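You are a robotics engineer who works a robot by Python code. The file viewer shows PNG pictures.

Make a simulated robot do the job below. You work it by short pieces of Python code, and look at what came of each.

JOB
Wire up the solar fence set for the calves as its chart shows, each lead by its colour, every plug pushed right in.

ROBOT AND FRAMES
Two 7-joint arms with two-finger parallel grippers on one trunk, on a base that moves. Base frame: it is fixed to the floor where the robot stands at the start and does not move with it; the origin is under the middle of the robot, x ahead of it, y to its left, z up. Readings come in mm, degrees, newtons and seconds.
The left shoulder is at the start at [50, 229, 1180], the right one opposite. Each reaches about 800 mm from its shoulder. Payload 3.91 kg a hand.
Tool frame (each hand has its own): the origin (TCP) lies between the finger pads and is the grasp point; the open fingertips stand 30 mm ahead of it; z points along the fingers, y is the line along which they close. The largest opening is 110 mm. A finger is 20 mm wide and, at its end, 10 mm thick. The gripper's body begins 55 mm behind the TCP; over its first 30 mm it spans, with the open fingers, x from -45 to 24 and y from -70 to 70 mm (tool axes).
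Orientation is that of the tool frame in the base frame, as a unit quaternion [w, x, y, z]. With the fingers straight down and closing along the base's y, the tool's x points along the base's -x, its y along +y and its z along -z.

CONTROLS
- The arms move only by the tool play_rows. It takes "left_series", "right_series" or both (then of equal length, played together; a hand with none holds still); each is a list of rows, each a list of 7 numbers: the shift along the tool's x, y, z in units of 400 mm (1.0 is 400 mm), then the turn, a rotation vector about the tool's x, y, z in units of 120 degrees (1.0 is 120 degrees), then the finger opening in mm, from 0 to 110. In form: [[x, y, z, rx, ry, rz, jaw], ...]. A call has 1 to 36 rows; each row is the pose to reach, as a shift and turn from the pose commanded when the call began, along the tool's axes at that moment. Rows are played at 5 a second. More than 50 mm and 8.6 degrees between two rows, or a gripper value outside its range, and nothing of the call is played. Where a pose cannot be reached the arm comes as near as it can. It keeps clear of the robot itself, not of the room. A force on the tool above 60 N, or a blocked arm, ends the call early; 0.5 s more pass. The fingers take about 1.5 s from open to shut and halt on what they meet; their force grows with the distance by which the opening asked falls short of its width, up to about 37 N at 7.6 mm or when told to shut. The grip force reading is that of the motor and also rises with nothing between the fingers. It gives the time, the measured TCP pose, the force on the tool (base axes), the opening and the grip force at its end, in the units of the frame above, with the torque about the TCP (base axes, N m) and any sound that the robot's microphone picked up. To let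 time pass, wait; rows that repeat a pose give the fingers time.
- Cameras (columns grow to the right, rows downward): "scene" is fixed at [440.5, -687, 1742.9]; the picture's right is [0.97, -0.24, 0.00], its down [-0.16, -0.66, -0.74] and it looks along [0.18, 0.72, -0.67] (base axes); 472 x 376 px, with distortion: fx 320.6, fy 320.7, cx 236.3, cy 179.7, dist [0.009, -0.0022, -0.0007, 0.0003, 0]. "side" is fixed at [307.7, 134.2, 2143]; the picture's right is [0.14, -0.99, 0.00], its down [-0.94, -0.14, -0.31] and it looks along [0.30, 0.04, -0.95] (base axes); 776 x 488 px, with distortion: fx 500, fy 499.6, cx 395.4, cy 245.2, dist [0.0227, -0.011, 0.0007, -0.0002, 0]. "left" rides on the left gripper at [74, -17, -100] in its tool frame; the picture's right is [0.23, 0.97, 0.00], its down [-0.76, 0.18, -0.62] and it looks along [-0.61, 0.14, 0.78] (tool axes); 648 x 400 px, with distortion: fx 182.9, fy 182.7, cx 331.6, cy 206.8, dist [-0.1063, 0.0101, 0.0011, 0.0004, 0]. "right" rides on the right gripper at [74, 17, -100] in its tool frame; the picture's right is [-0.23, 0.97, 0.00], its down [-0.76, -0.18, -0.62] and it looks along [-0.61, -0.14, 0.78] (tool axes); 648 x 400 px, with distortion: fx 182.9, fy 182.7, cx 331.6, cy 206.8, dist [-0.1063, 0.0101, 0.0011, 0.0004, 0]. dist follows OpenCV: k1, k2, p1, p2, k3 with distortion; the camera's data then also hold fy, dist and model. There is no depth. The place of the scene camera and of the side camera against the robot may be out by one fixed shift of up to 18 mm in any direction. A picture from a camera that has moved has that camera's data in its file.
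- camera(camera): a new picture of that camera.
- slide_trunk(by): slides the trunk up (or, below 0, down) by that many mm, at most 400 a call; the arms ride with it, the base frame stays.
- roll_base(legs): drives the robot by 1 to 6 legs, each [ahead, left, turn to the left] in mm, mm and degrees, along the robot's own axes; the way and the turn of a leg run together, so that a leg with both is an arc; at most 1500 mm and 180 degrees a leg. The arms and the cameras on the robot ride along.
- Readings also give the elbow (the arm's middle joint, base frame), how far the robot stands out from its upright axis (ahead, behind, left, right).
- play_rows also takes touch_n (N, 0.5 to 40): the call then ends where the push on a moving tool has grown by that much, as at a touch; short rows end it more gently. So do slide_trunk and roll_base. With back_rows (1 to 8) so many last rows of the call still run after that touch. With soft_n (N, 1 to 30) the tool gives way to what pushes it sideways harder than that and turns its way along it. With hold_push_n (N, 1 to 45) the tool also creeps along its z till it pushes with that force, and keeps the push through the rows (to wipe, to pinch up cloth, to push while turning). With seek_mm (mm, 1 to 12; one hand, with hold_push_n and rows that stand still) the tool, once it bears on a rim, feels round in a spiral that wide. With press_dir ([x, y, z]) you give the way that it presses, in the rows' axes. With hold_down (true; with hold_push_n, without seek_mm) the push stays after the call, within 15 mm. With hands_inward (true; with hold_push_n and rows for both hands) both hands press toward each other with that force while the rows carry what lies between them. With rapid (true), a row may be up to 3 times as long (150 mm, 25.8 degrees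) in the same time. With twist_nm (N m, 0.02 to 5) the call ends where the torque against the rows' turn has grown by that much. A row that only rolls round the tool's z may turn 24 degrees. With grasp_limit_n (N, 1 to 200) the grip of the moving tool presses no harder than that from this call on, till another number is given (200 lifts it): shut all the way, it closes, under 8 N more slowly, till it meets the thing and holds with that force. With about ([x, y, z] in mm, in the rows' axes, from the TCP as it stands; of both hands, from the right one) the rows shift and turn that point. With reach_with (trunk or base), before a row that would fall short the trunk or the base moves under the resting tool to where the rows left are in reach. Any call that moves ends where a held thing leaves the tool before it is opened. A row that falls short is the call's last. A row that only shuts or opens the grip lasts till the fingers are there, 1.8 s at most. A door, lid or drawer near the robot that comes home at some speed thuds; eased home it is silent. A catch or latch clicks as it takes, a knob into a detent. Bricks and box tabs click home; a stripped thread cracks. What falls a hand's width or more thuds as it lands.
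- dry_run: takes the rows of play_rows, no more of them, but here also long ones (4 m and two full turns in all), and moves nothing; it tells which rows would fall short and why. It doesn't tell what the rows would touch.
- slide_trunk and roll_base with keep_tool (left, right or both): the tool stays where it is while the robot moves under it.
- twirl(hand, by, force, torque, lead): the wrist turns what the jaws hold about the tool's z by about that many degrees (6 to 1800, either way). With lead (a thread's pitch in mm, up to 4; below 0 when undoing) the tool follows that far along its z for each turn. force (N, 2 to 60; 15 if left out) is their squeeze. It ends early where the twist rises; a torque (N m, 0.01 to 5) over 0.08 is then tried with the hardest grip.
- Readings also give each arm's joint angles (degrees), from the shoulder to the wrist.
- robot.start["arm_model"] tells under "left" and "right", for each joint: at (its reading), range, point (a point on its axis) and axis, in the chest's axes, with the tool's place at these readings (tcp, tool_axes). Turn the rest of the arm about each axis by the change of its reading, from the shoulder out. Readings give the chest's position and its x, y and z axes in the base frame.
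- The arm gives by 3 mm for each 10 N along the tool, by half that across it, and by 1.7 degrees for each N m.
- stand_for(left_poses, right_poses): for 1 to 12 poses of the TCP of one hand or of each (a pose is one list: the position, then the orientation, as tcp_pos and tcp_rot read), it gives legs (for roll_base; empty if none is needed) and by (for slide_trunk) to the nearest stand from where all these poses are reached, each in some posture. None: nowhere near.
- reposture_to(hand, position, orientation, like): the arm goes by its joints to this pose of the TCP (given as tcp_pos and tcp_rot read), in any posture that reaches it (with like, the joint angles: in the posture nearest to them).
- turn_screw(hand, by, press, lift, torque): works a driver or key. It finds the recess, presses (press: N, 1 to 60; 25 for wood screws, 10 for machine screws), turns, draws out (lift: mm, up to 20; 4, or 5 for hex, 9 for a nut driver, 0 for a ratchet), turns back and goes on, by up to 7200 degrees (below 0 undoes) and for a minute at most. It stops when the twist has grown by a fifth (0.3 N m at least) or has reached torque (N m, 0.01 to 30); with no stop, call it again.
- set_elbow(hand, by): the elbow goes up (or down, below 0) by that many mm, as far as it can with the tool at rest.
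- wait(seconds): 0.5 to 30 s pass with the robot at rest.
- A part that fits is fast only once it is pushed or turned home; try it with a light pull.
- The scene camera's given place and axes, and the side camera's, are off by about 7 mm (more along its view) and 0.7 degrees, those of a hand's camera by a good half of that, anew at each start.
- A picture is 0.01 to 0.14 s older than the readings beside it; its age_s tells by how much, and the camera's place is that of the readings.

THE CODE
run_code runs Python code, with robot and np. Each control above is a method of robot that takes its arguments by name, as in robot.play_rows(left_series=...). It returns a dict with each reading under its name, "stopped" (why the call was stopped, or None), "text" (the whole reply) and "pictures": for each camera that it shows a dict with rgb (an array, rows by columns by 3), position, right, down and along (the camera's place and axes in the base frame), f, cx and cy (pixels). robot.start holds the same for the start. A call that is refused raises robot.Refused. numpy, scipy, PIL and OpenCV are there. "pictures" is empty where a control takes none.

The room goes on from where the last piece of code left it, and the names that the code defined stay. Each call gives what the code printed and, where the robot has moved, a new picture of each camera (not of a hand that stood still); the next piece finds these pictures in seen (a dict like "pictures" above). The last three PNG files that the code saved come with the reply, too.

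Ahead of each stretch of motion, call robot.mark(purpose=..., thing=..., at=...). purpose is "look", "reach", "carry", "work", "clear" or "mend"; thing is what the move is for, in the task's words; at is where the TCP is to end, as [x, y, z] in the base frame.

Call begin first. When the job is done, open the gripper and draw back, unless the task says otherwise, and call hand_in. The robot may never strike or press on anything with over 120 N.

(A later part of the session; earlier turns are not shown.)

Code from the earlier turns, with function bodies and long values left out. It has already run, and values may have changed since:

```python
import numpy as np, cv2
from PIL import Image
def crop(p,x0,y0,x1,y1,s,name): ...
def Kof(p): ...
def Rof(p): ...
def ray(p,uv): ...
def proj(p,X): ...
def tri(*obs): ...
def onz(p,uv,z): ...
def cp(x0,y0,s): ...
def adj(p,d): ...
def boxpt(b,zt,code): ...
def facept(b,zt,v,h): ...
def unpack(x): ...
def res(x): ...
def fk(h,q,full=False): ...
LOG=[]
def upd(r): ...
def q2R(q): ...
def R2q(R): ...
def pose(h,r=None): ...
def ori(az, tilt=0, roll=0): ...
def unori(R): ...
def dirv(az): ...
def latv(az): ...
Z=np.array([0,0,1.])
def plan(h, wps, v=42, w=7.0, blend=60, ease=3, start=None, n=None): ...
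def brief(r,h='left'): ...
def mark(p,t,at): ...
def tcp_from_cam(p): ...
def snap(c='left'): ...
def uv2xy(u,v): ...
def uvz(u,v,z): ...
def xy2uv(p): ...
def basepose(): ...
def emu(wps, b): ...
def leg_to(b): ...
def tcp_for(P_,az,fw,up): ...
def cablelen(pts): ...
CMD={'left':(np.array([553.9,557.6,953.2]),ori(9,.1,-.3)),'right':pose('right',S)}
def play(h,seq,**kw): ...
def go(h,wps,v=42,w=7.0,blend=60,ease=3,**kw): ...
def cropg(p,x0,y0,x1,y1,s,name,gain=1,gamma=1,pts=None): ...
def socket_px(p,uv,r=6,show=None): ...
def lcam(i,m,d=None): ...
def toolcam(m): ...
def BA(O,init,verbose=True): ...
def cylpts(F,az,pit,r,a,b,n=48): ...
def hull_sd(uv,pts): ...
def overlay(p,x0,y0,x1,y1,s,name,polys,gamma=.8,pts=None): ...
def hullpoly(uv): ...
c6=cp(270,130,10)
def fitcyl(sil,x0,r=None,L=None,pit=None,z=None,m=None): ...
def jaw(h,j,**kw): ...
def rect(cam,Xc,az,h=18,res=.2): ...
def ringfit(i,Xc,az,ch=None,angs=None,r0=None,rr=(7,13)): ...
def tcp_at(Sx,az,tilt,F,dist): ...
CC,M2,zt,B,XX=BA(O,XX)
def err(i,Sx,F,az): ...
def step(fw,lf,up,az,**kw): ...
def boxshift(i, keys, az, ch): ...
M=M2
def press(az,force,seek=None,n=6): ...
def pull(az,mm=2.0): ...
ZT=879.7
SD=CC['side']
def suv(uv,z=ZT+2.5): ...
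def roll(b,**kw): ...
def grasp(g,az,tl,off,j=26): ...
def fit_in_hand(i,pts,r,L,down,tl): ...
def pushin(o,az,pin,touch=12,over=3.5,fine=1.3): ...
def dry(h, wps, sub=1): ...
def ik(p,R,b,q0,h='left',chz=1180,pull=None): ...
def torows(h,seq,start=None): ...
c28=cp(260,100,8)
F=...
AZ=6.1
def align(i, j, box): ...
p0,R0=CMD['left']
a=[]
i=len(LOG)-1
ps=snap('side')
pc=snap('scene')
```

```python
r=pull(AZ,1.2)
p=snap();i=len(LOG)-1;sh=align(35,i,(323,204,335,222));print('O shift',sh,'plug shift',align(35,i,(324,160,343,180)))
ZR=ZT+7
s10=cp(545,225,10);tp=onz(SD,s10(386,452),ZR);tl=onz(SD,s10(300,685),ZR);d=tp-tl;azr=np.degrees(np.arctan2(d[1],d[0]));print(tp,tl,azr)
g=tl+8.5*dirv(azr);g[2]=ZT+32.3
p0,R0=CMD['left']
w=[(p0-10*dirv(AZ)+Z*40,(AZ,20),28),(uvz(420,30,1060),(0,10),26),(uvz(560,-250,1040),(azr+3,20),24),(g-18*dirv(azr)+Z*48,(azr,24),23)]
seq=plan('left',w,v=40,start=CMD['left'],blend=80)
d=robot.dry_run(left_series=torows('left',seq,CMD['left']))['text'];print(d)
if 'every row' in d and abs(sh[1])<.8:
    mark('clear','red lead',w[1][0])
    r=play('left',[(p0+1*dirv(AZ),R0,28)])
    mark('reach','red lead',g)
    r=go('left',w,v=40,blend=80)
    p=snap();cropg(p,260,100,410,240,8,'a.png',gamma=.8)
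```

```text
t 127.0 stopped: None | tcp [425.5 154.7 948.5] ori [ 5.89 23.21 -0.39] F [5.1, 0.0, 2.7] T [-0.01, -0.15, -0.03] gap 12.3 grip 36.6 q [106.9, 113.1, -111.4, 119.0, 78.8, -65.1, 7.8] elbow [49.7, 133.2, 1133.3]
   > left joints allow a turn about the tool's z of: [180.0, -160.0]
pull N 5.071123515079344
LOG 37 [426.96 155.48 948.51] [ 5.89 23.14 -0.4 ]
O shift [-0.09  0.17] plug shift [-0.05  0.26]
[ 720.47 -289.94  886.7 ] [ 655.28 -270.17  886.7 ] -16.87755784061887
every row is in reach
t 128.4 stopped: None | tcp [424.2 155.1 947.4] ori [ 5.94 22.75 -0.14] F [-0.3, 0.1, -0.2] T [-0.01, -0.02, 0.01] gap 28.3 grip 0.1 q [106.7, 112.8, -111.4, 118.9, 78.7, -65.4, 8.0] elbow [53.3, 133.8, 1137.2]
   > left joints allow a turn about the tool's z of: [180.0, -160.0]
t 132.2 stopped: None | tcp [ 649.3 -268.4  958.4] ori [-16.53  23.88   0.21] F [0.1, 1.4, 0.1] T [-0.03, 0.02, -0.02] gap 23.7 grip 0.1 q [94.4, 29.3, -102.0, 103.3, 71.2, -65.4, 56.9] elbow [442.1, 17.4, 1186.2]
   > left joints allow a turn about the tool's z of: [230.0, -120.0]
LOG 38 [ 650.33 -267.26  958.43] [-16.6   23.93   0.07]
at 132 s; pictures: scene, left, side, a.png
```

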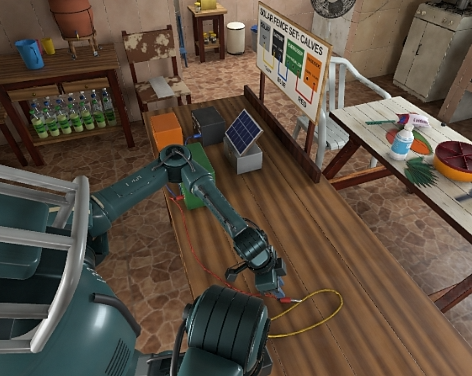

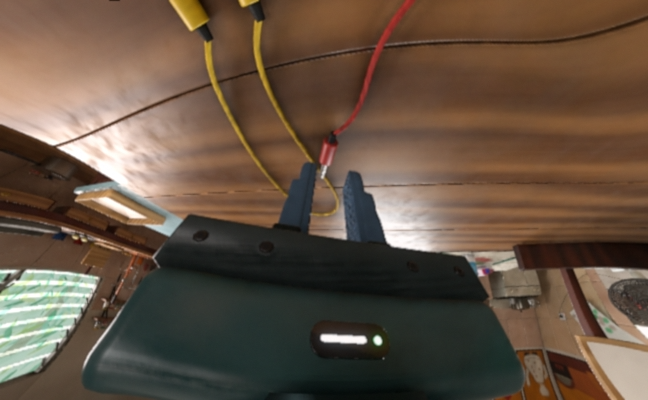

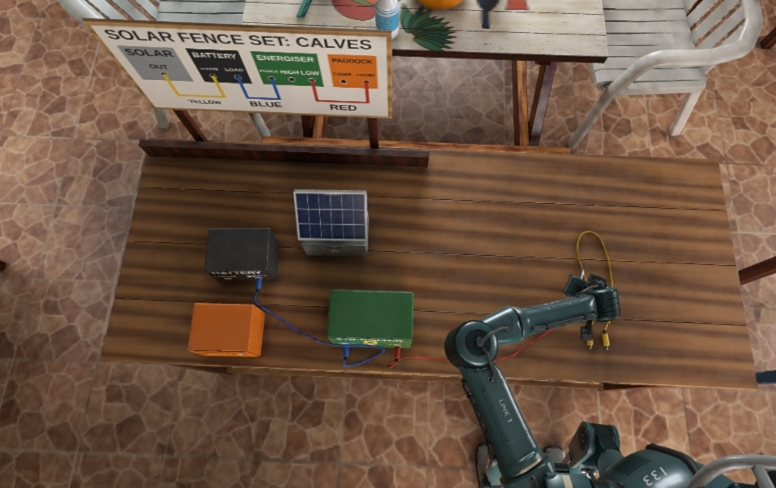

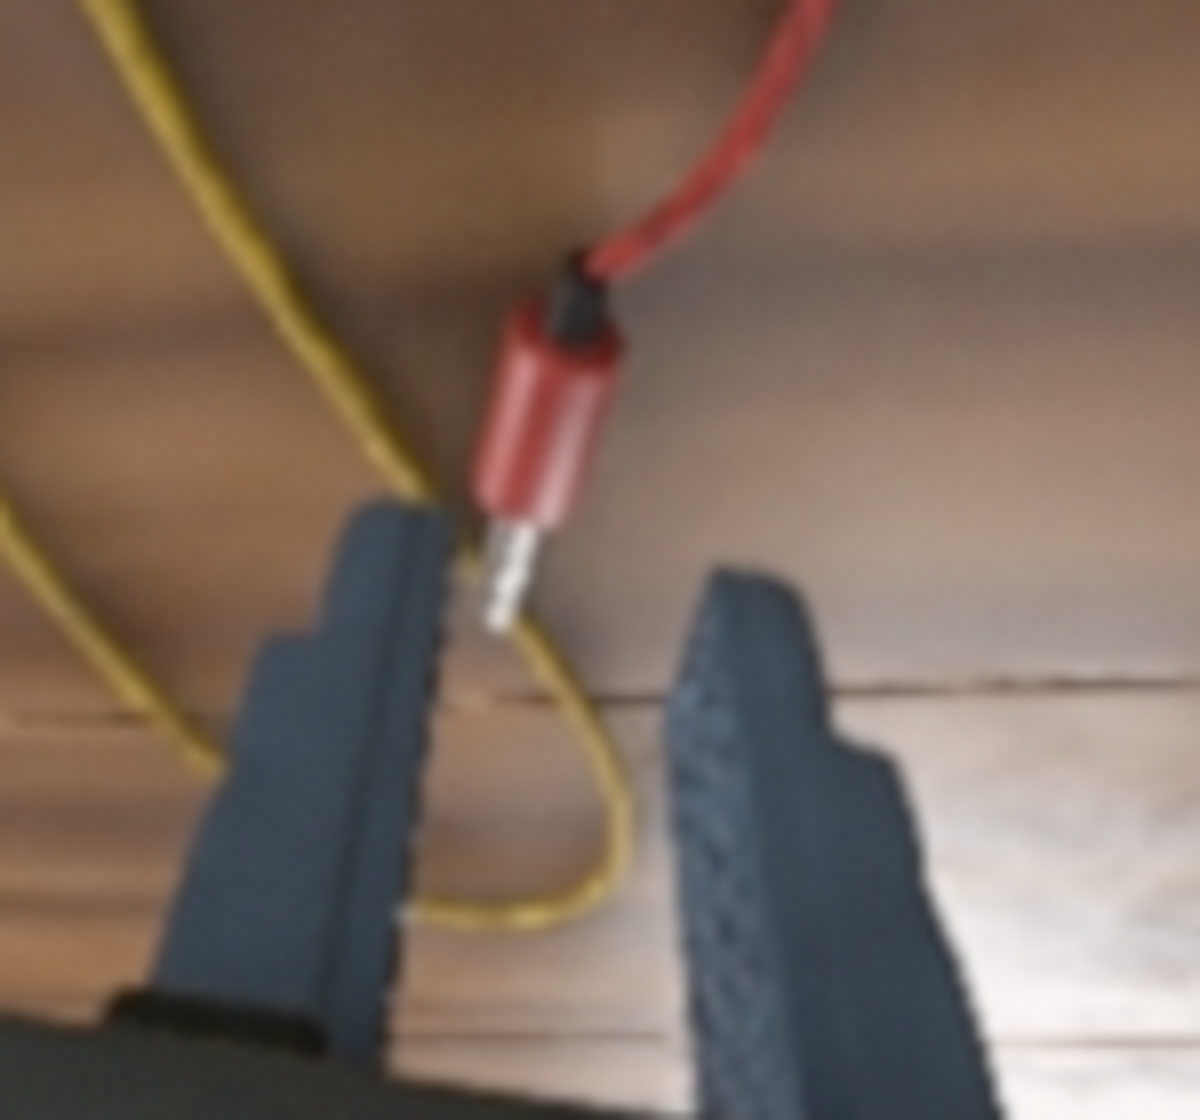

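```python
sil={38:[c28(*u) for u in[(506,325),(492,400),(476,475),(484,508),(550,530),(567,520),(595,440),(618,375),(624,345),(525,300)]]}
xb=fitcyl(sil,np.r_[tp-29*dirv(azr),azr,0,7,28],L=28,pit=0,z=886.9)
azr=xb[3];c=lcam(38,M)
for u in[(250,250),(330,370),(410,490),(470,560)]:
    q=onz(c,c28(*u),ZT+2.2)-xb[:3];print('yellow fw,left',q@dirv(azr),q@latv(azr))
g=xb[:3]-26.5*dirv(azr);g[2]=ZT+32.3
off=CMD['left'][0]-(LOG[38]['tcp'][0]+pose('left')[0])/2
g[:2]+=((pose('left')[0]-LOG[38]['tcp'][0])/2)[:2];print(g,off)
```

```text
rms 0.25628707012632146 [ 690.72 -282.34  886.89  -16.17   -0.03    6.96   27.97]
yellow fw,left -26.425334924170027 -38.166038646116796
yellow fw,left -9.684536902527316 -27.70742036257125
yellow fw,left 10.001749782685144 -15.377973667866453
yellow fw,left 22.65579671724196 -5.152275990626053
[ 664.75 -275.53  912.  ] [-3.62  0.42  1.58]
at 132 s; pictures: none, as the robot has not moved
```

```python
mark('reach','red lead',g)
r=grasp(g,azr,24,off,23)
p=snap();cropg(p,270,130,390,240,10,'a.png',gamma=.8)
```

```text
t 133.5 stopped: None | tcp [ 663.6 -276.1  918.6] ori [-16.19  24.23   0.18] F [0.0, 0.3, 0.2] T [0.03, 0.02, -0.02] gap 23.7 grip 0.0 q [89.6, 26.4, -103.5, 98.1, 66.7, -62.0, 57.3] elbow [450.5, 4.0, 1162.1]
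   > left joints allow a turn about the tool's z of: [230.0, -180.0]
dev [-1.15 -0.57  0.6 ]
t 134.5 stopped: None | tcp [ 663.7 -273.9  912.4] ori [-16.19  24.23   0.18] F [0.0, -0.2, 0.0] T [0.0, 0.01, 0.0] gap 23.7 grip 0.1 q [88.9, 26.4, -103.7, 97.9, 66.0, -61.5, 57.4] elbow [448.9, 3.4, 1156.5]
   > left joints allow a turn about the tool's z of: [240.0, -180.0]
t 135.0 stopped: None | tcp [ 663.7 -274.   912.4] ori [-16.19  24.23   0.18] F [-0.2, -0.8, 0.1] T [0.01, 0.05, 0.04] gap 12.7 grip 36.9 q [88.9, 26.4, -103.7, 97.9, 66.0, -61.5, 57.4] elbow [448.9, 3.4, 1156.5]
   > left joints allow a turn about the tool's z of: [240.0, -180.0]
LOG 39 [ 663.35 -273.12  913.19] [-16.18  24.32   0.13]
at 135 s; pictures: scene, left, side, a.png
```

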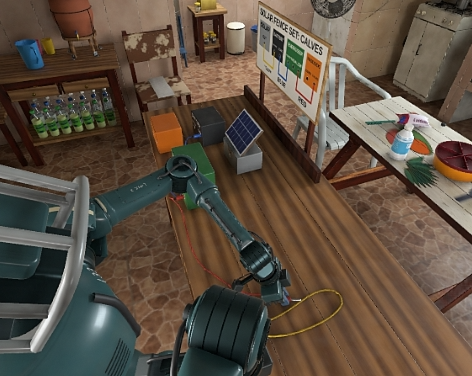

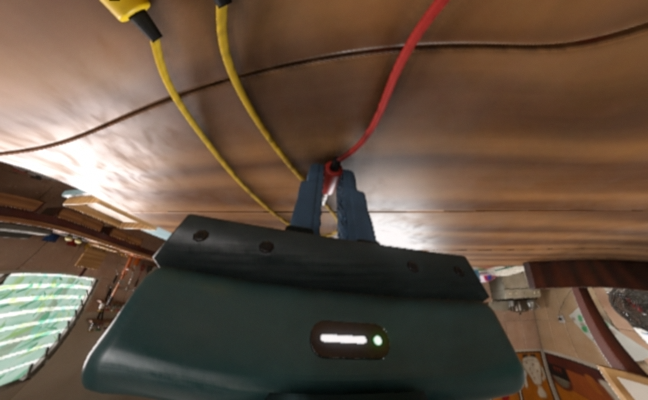

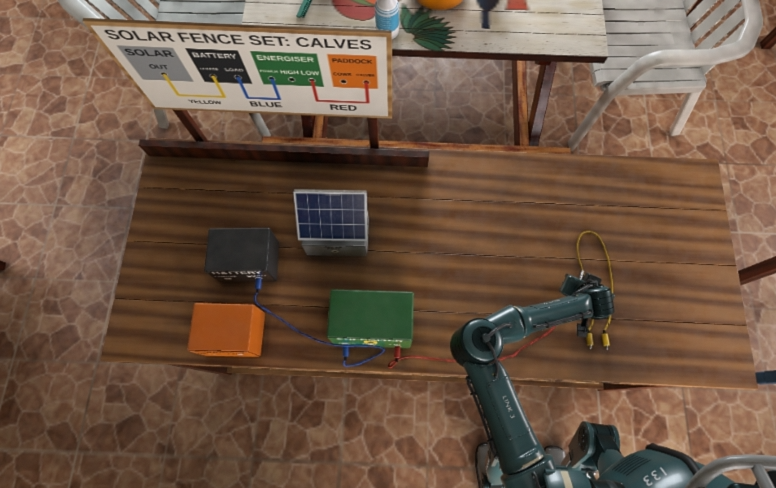

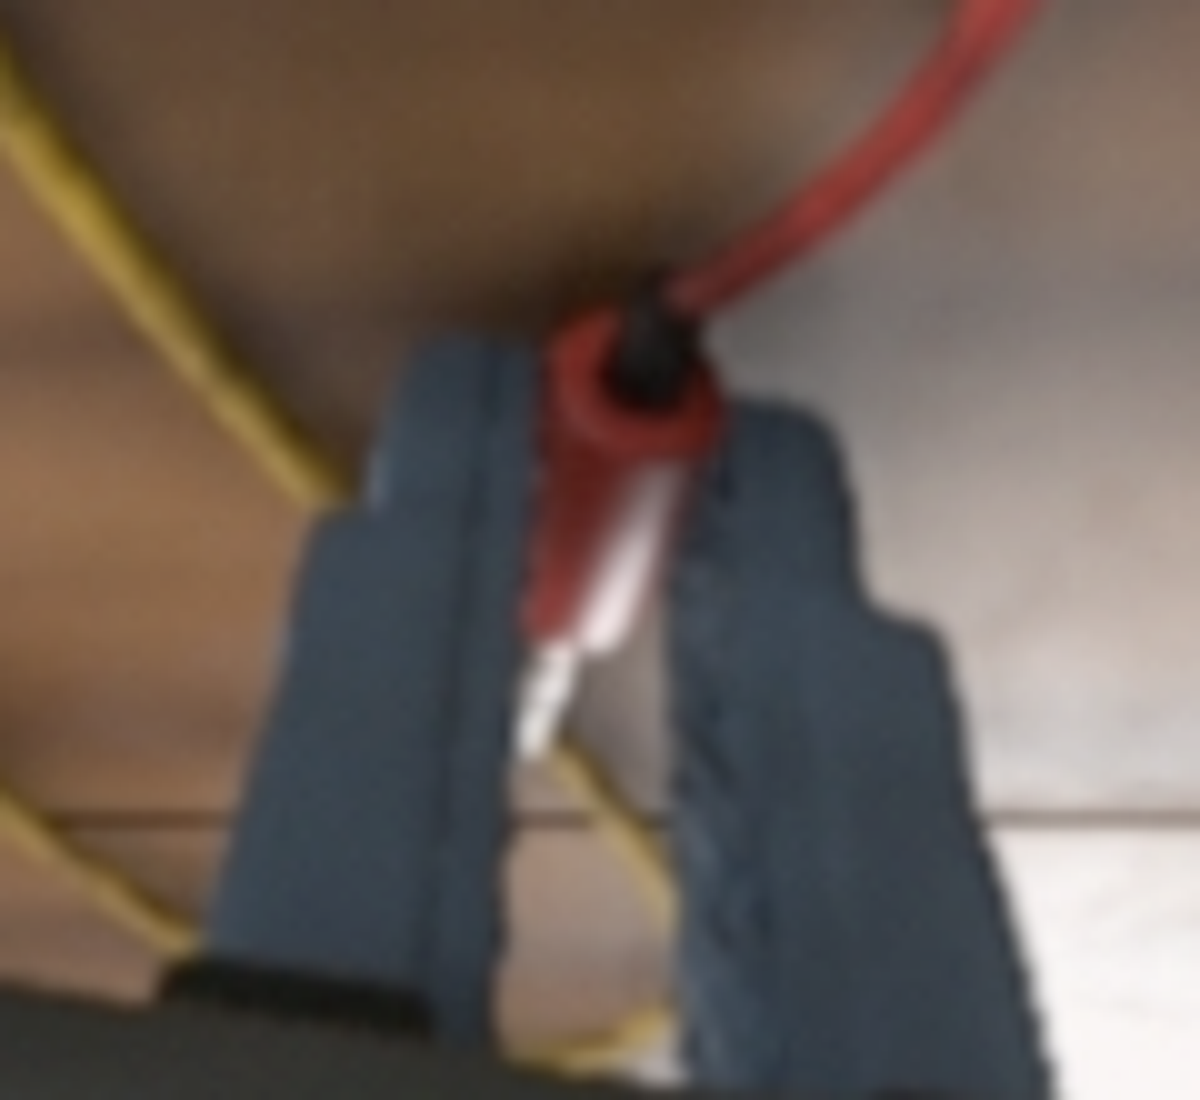

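```python
TL=24.25;Tz=(LOG[39]['tcp'][0][2]+pose('left')[0][2])/2
F=fit_in_hand(39,[c6(*u) for u in[(545,360),(558,325),(598,305),(724,385),(714,350),(717,428),(660,585),(636,635),(603,652)]],6.85,28,Tz-886.8,TL)
T=CMD['left'][0];AZ=7.3
bC=np.r_[uv2xy(90,-105),6.3]
w1=[(T+Z*80+[-25,20,0],(azr+3,22),0),(uvz(480,-90,1100),(0,14),0),(uvz(405,90,1120),(AZ,16),0)]
CV=XX['CALVES'];pre_=tcp_at(CV,AZ,TL,F,37)
look=pre_-58*latv(AZ)-12*dirv(AZ)+Z*28
w2=[(look,(AZ,TL),0),(pre_,(AZ,TL),0),(pre_+40*dirv(AZ),(AZ,TL),0)]
dry('left',w1+emu(w2,bC))
seq=plan('left',w1,v=38,start=CMD['left'],blend=80)
d=robot.dry_run(left_series=torows('left',seq,CMD['left']))['text'];print(d)
if 'every row' in d:
    mark('carry','red lead',tcp_at(CV,AZ,TL,F,0))
    r=play('left',seq)
    r=roll(bC)
    p=snap()
    r=go('left',w2[:1],v=30)
    p=snap();cropg(p,280,110,500,250,7,'a.png',gamma=.8,pts=proj(lcam(len(LOG)-1,M),[CV]))
```

```text
fw,left,down,pitch [26.25 -0.23 25.81  2.09] F [-13.33  -0.23  34.31] rms 0.7526852903497573
6 every row is in reach
every row is in reach
t 139.0 stopped: None | tcp [ 394.4  134.6 1119.2] ori [ 7.41 16.24 -0.02] F [0.3, 0.4, -0.4] T [0.0, 0.0, -0.03] gap 12.7 grip 36.9 q [118.9, 105.8, -85.0, 118.7, 95.1, -106.8, 14.6] elbow [88.9, 150.0, 1134.9]
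   > left joints allow a turn about the tool's z of: [180.0, -150.0]
t 142.3 stopped: None | tcp [ 339.2  424.  1117.1] ori [ 7.62 16.23 -0.16] F [0.6, -0.6, -0.6] T [-0.05, -0.02, 0.02] gap 12.7 grip 37.1 q [118.9, 105.8, -85.0, 118.7, 95.2, -106.7, 14.6] elbow [33.1, 439.1, 1138.2]
base [103.7 -90.8   6.3] [  93.11 -101.63] chest [103.9, -89.9, 1167.2]
LOG 40 [ 341.16  424.16 1118.61] [ 7.71 16.33 -0.14]
t 144.5 stopped: None | tcp [314.8 460.3 975.4] ori [ 7.54 24.65  0.11] F [-0.7, -1.0, -0.1] T [0.01, 0.01, -0.02] gap 12.6 grip 36.9 q [113.3, 126.0, -104.5, 123.2, 81.4, -76.6, -1.0] elbow [-52.9, 385.5, 1093.3]
   > left joints allow a turn about the tool's z of: [170.0, -170.0]
LOG 41 [314.31 461.01 975.94] [ 7.54 24.54  0.26]
at 145 s; pictures: scene, right, left, side, h.png, a.png
```

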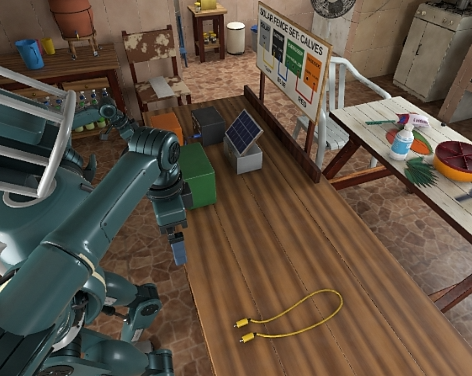

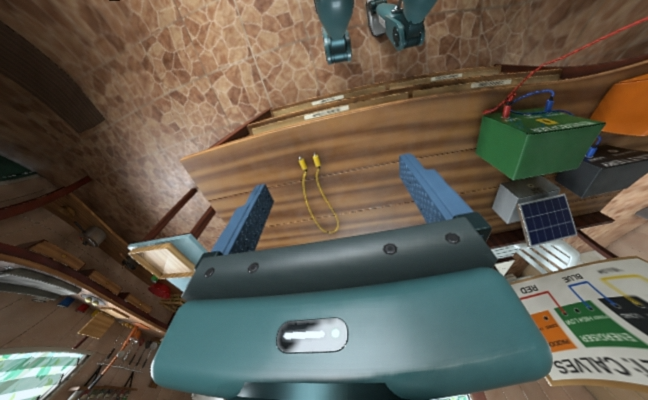

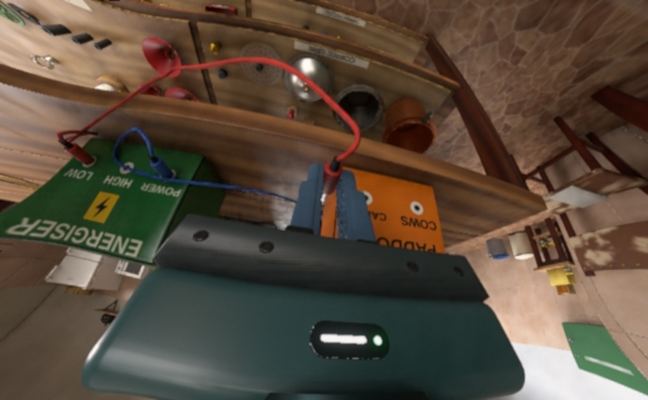

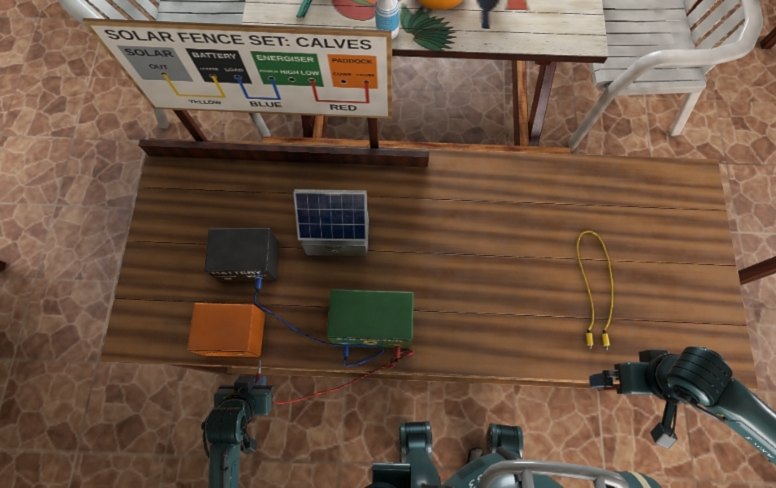

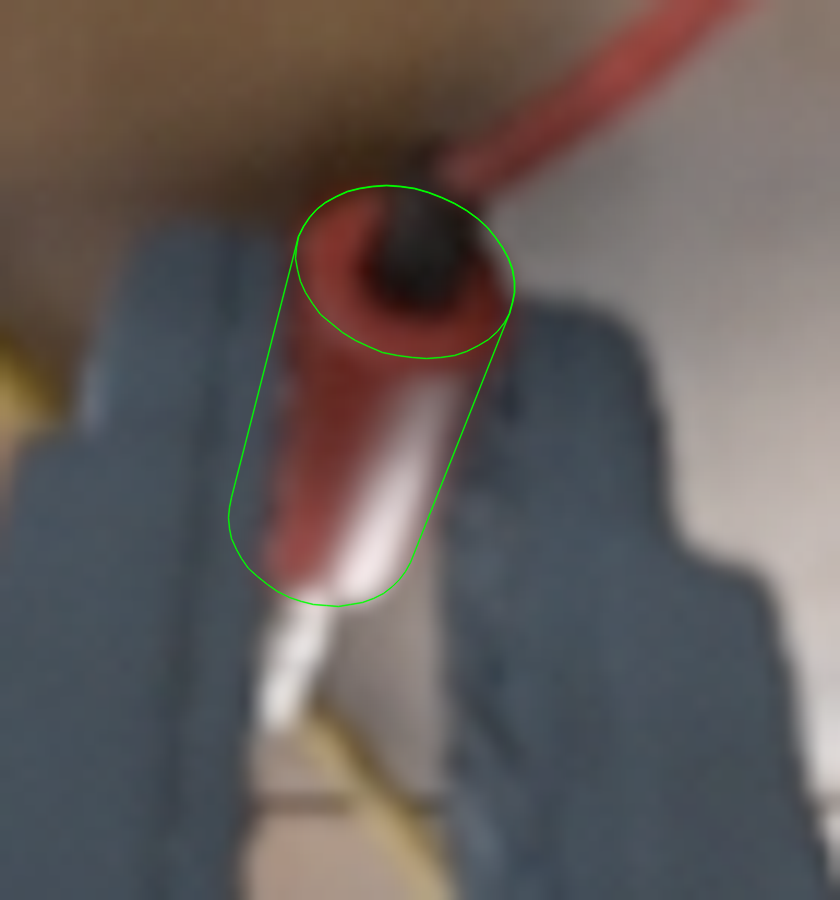

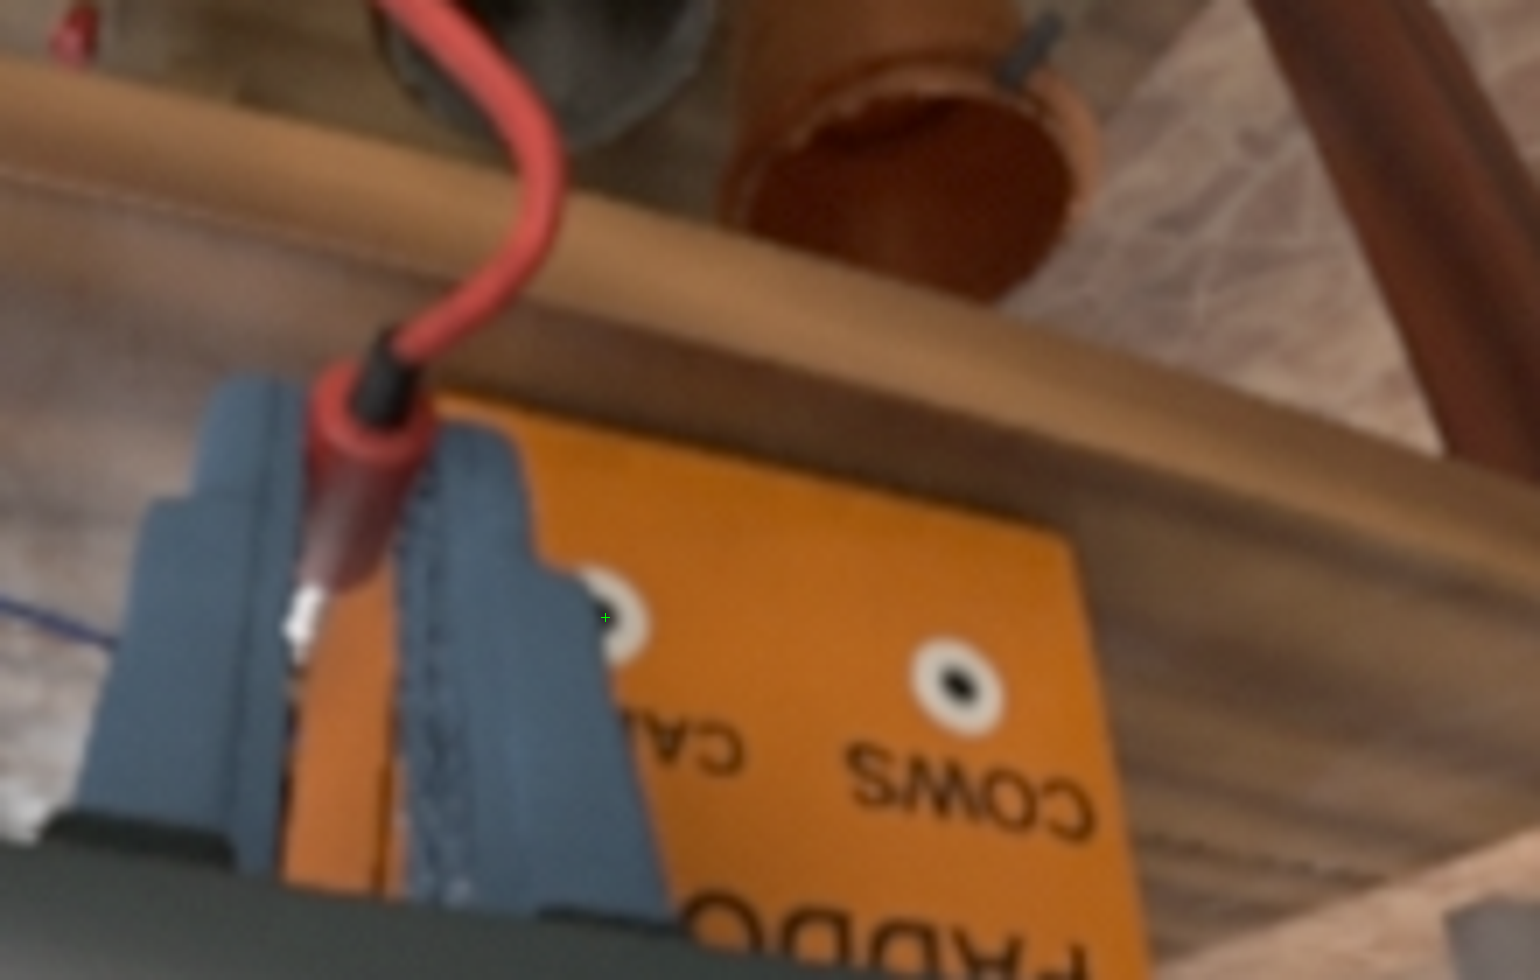

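```python
CW=CV+70*latv(AZ);oc=[];ow=[];vs=[]
for i in(9,10,11,40):
    uv,vis,_=ringfit(i,CV,AZ,ch=[0,0,1]);oc.append((lcam(i,M),uv))
    uv,vis2,_=ringfit(i,CW,AZ,ch=[0,0,1]);ow.append((lcam(i,M),uv))
vs=[vis,vis2]
uv,vis,_=ringfit(41,CV,AZ,ch=[0,0,1],angs=np.arange(110,240,4),r0=9.3);oc.append((lcam(41,M),uv));vs.append(vis)
uv,vis,_=ringfit(41,CW,AZ,ch=[0,0,1]);ow.append((lcam(41,M),uv));vs.append(vis)
Image.fromarray(np.vstack([np.hstack(vs[:2]),np.hstack(vs[2:])])).save('b.png')
a,ea=tri(*oc);b,eb=tri(*ow);d=b-a;print(a,ea,b,eb,np.linalg.norm(d),np.degrees(np.arctan2(d[1],d[0]))-90)
```

```text
ring 9 right,down,r [-0.45 -1.16  9.26] [379.81 524.78 923.68]
ring 9 right,down,r [-0.81 -1.67  9.74] [370.87 594.56 924.19]
ring 10 right,down,r [-1.07 -1.4   9.53] [379.73 525.39 923.92]
ring 10 right,down,r [-1.68 -1.58  9.65] [370.76 595.42 924.1 ]
ring 11 right,down,r [ 0.83 -0.44  9.43] [379.97 523.51 922.96]
ring 11 right,down,r [ 0.83 -0.59  9.35] [371.08 592.94 923.11]
ring 40 right,down,r [ 3.64 -1.22  9.67] [380.33 520.72 923.74]
ring 40 right,down,r [ 3.5  -1.31 10.11] [371.41 590.29 923.83]
ring 41 right,down,r [1.54 0.2  9.3 ] [380.06 522.8  922.32]
ring 41 right,down,r [ 0.85 -0.08  9.44] [371.08 592.92 922.6 ]
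[378.94 521.21 924.32] [0.5  0.88 0.69 1.33 1.2 ] [370.12 590.5  924.51] [0.66 0.81 0.88 1.21 1.2 ] 69.85016054908803 7.2528773069529535
at 145 s; pictures: b.png
```

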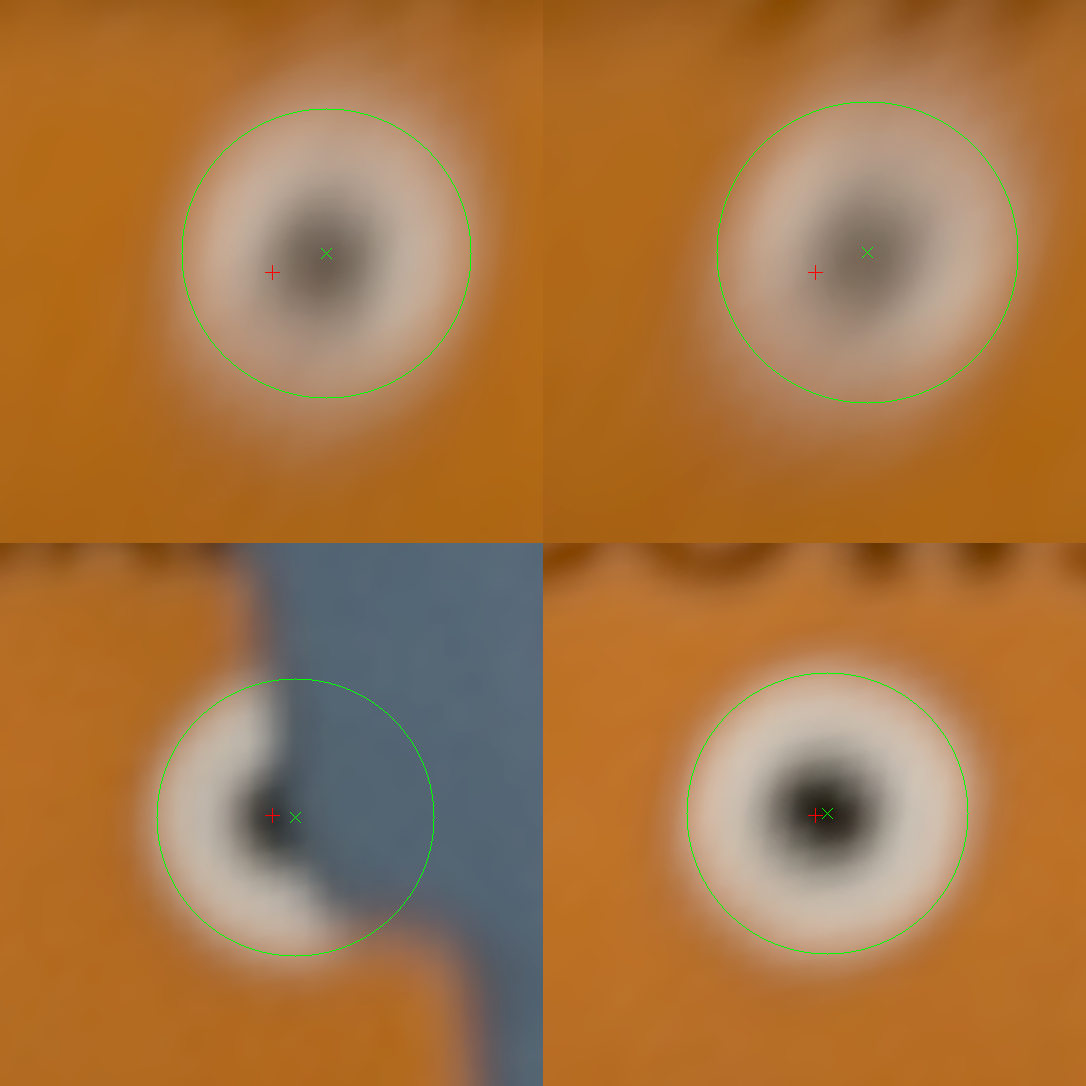

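```python
CV=np.array([379.4,522.6,922.9]);CW=CV+69.9*latv(AZ)
off=CMD['left'][0]-(LOG[41]['tcp'][0]+pose('left')[0])/2;print(off)
e=tcp_at(CV,AZ,TL,F,37)+off*.7
mark('carry','red lead',e)
r=go('left',[(e-6*dirv(AZ)-15*latv(AZ)+Z*6,(AZ-.1,TL-.2,-.1),0),(e,(AZ-.1,TL-.2,-.1),0)],v=16,blend=20)
p=snap();i=len(LOG)-1;err(i,CV,F,AZ)
uv,vis,Xc=ringfit(i,CV,AZ,ch=[0,0,1],angs=np.arange(135,262,4),r0=9.3)
uv,vis2,Xh=ringfit(i,CW,AZ,ch=[0,0,1])
Image.fromarray(np.hstack([vis,vis2])).save('b.png')
o=err(i,CV+((Xc-CV)+(Xh-CW))/2,F,AZ)
cropg(p,290,140,430,240,10,'a.png',gamma=.8,pts=proj(lcam(i,M),[CV,CW]))
```

```text
[-1.99 -3.19  0.66]
t 146.3 stopped: None | tcp [319.1 514.6 950.7] ori [ 7.54 24.43  0.13] F [0.5, 0.5, 0.1] T [0.03, 0.0, 0.01] gap 12.6 grip 37.2 q [116.0, 123.3, -110.2, 110.4, 81.9, -72.4, -10.7] elbow [-37.0, 392.3, 1091.4]
   > left joints allow a turn about the tool's z of: [160.0, -180.0]
LOG 42 [318.53 514.8  948.83] [ 7.52 24.42  0.01]
socket from plug front (ahead,left,up) [35.05  0.12 -0.2 ]
ring 42 right,down,r [1.27 0.74 9.3 ] [379.56 521.34 922.16]
ring 42 right,down,r [0.78 0.7  9.24] [370.62 591.16 922.2 ]
socket from plug front (ahead,left,up) [35.05 -0.91 -0.92]
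at 146 s; pictures: scene, left, side, b.png, a.png
```

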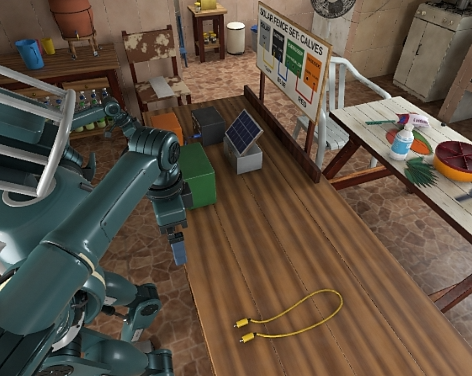

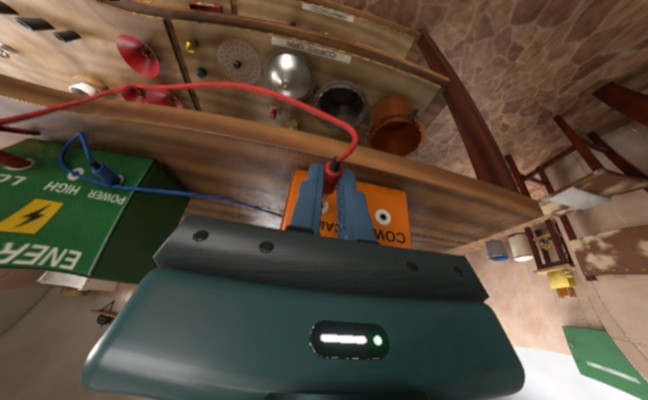

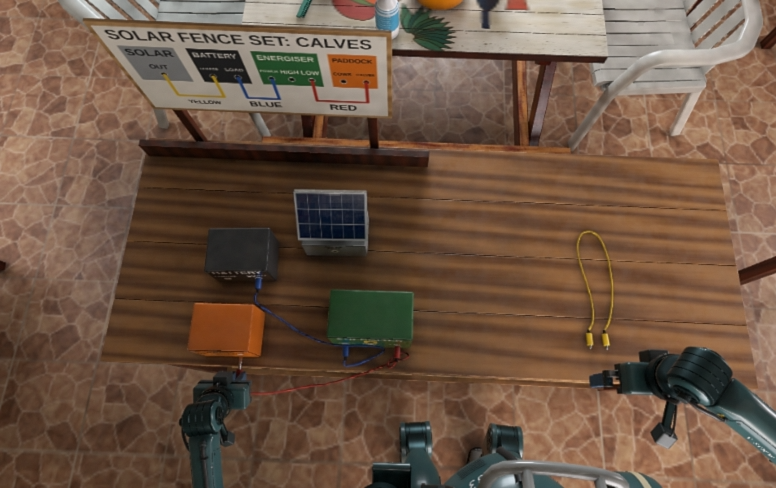

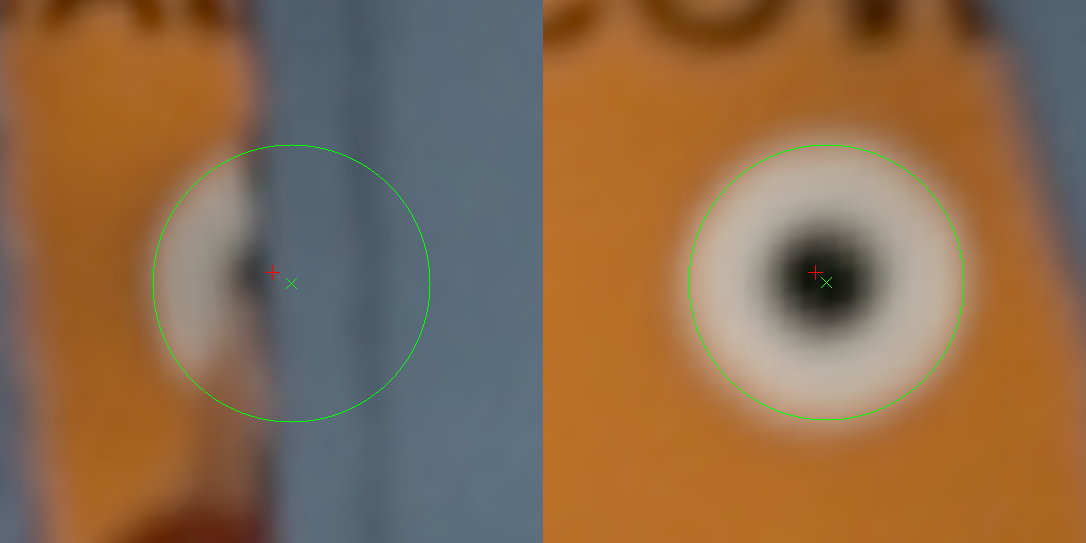

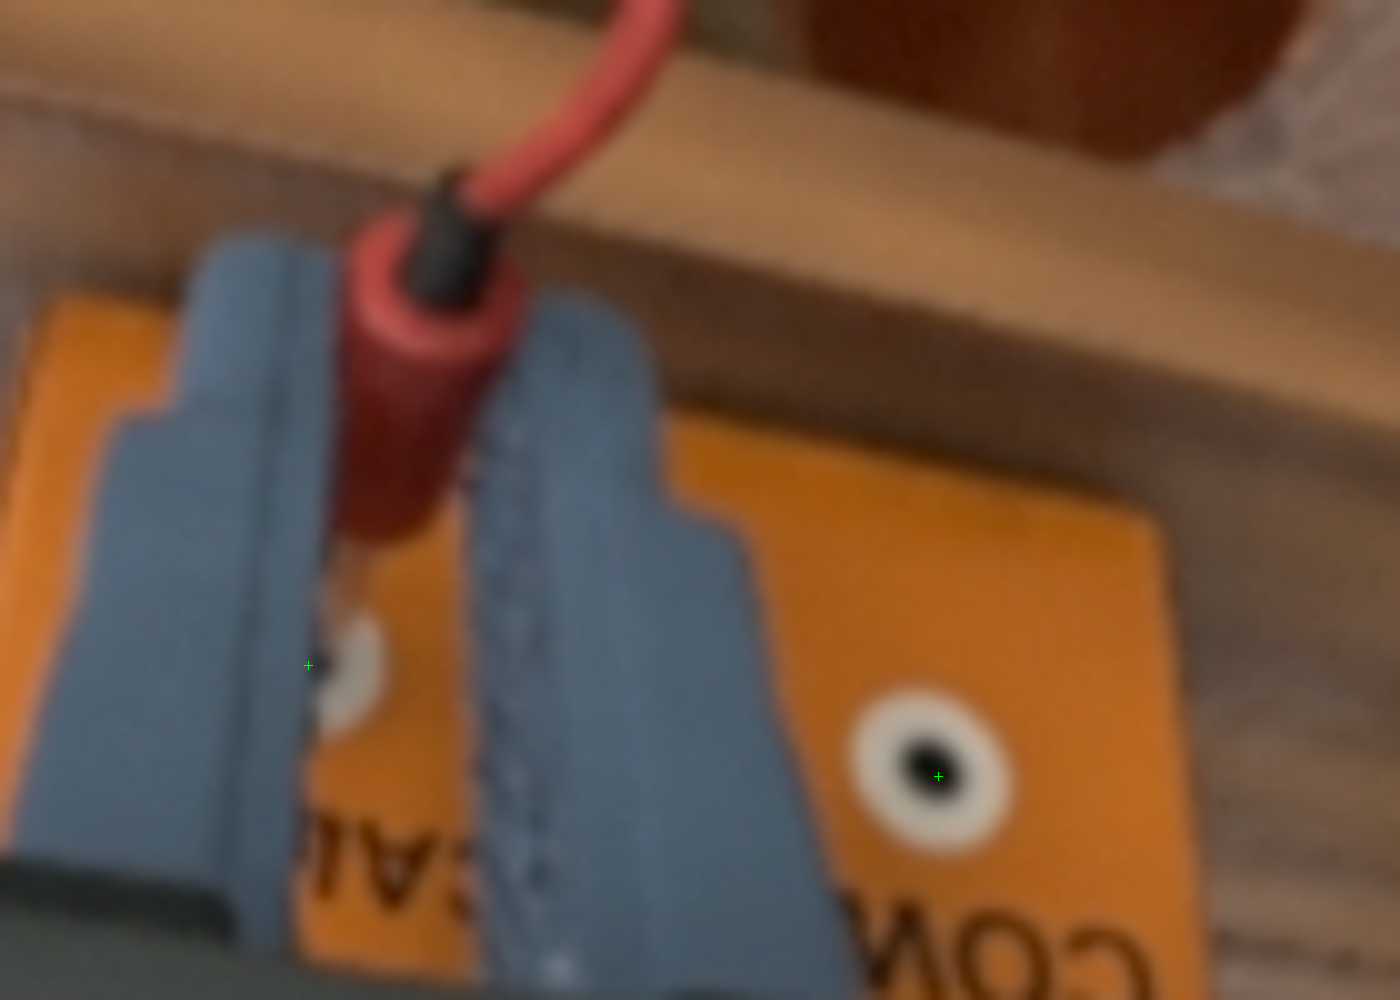

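```python
mark('work','red lead',tcp_at(CV,AZ,TL,F,0))
o=o+[0,.1,-.2]
r=pushin(o,AZ,30,touch=7,over=-19,fine=2)
print('dist',(CV-(pose('left')[0]+pose('left')[1]@F))@dirv(AZ))
if not r['stopped']:
    p0,R0=CMD['left']
    r=play('left',[(p0+dirv(AZ)*s,R0,0) for s in [2.5,5,7.5,10,12,14,16,18,19.5,21,22.3,23.5,24.5,25.5,26.3]],touch_n=21)
p=snap();i=len(LOG)-1;err(i,CV,F,AZ)
uv,vis2,Xh=ringfit(i,CW,AZ,ch=[0,0,1])
cropg(p,290,140,430,240,10,'a.png',gamma=.8,pts=proj(lcam(i,M),[CV,CW]))
```

```text
t 147.9 stopped: stopped in row 6 (left hand): the force on the tool changed by as much as was asked; the commanded pose now lies on the row's line, as far along as the tool got | tcp [325.2 513.3 948.2] ori [ 7.4  24.42  0.04] F [-1.0, -0.3, 1.5] T [0.04, -0.07, 0.05] gap 12.6 grip 37.0 q [115.7, 122.2, -110.6, 109.8, 82.1, -71.9, -10.1] elbow [-32.8, 396.0, 1095.6]
   > left joints allow a turn about the tool's z of: [160.0, -180.0]
   > stopped in row 6 (left hand): the force on the tool changed by as much as was asked; the commanded pose now lies on the row's line, as far along as the tool got
dist 28.616396759331668
LOG 43 [323.49 515.12 950.35] [ 7.36 24.39 -0.07]
socket from plug front (ahead,left,up) [30.1   0.54 -1.71]
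ring 43 right,down,r [ 0.41 -1.07  9.34] [370.57 591.53 923.97]
at 148 s; pictures: scene, left, side, a.png
```

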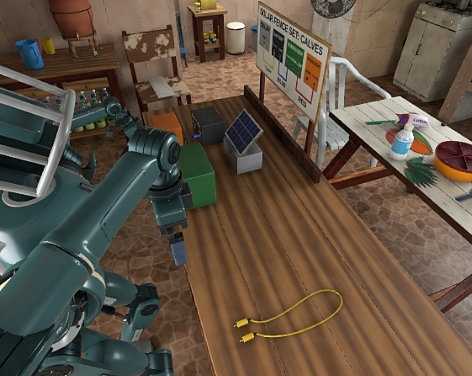

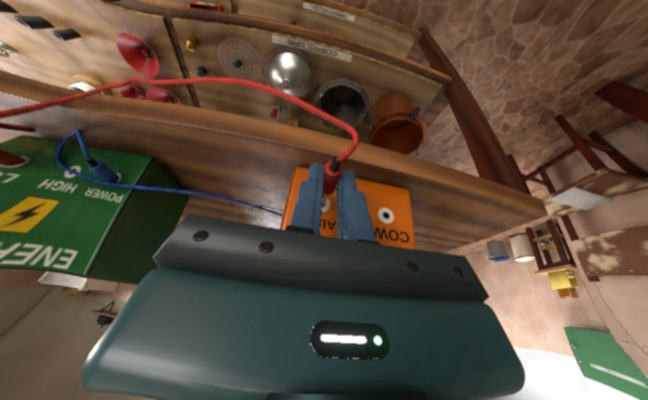

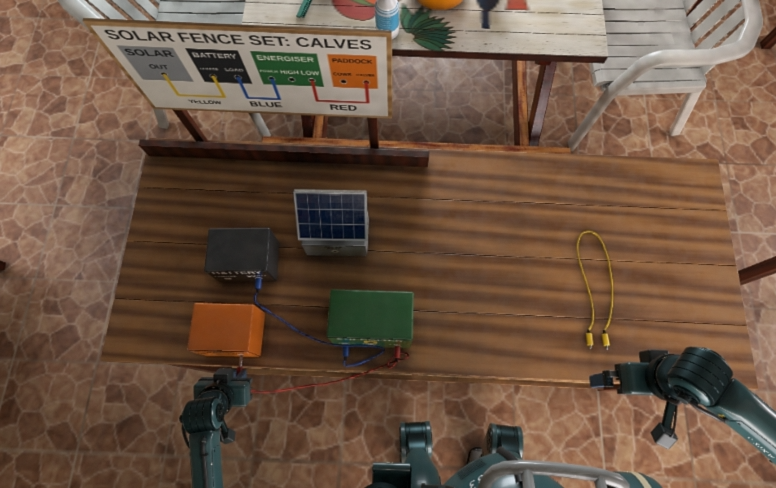

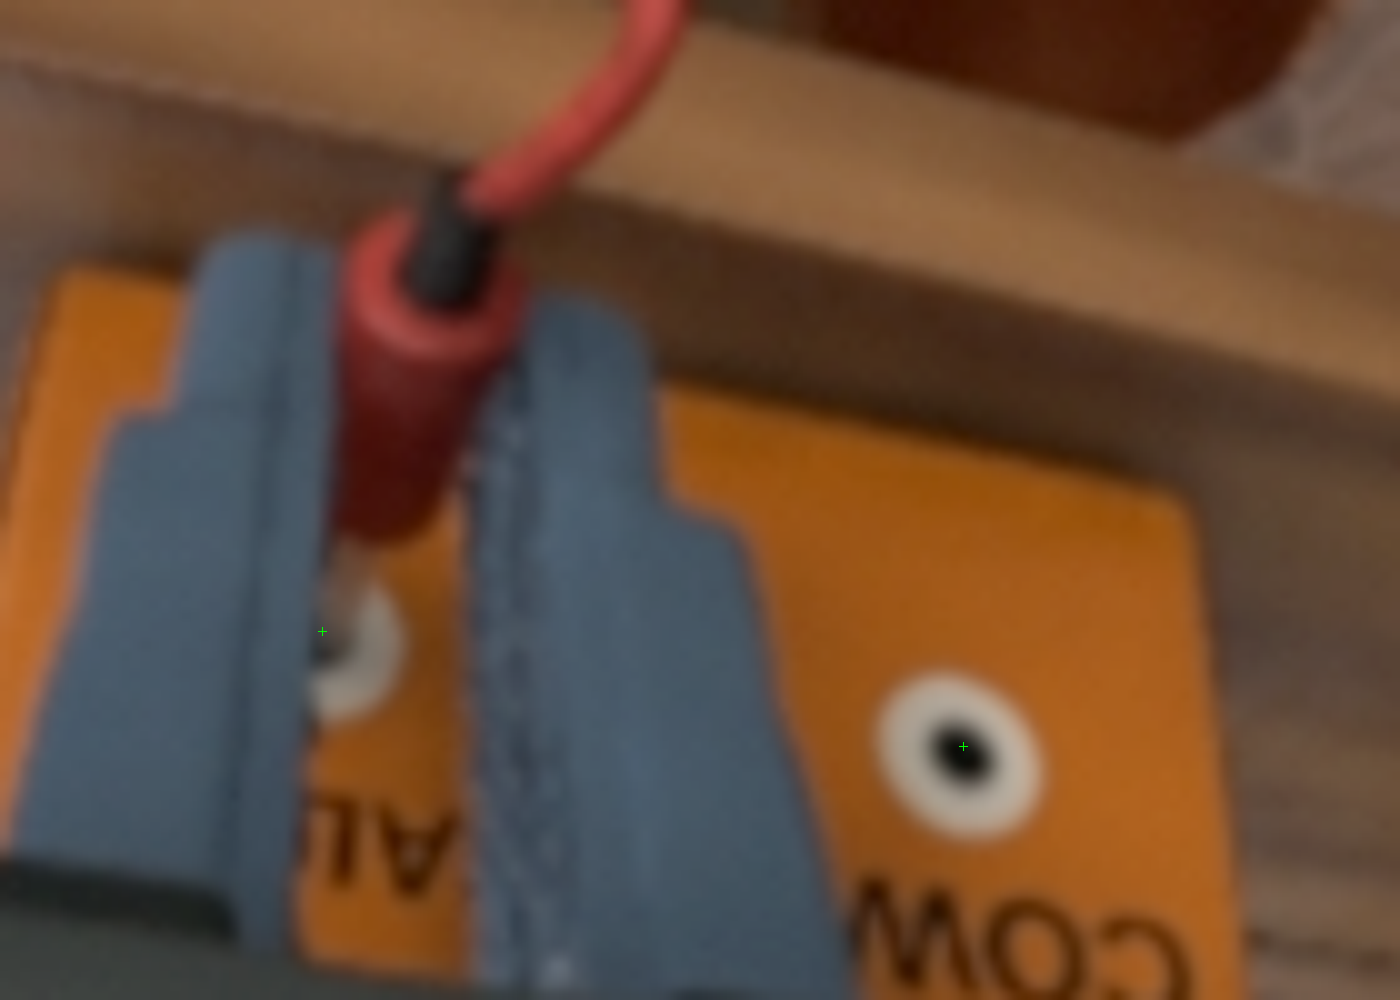

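```python
r=press(AZ,18,2.5)
p=snap();i=len(LOG)-1;err(i,CV,F,AZ)
uv,vis2,Xh=ringfit(i,CW,AZ,ch=[0,0,1])
cropg(p,290,140,430,240,10,'a.png',gamma=.8,pts=proj(lcam(i,M),[CV,CW]))
```

```text
t 156.7 stopped: None | tcp [379.6 516.3 952.2] ori [10.4  15.97 -3.56] F [-10.5, -1.9, 1.0] T [-0.06, 0.08, 0.12] gap 12.7 grip 36.9 q [114.0, 105.4, -113.6, 98.8, 87.9, -74.7, -1.4] elbow [34.9, 438.0, 1132.1]
   > left joints allow a turn about the tool's z of: [170.0, -170.0]
   > the left tool went since the first touch: [55.8, 2.2, 2.2]
LOG 44 [379.52 516.35 951.56] [10.43 15.97 -3.76]
socket from plug front (ahead,left,up) [-21.67   7.14   0.58]
ring 44 right,down,r [ 0.75  2.37 10.73] [370.61 591.19 920.53]
at 157 s; pictures: scene, left, side, a.png
```

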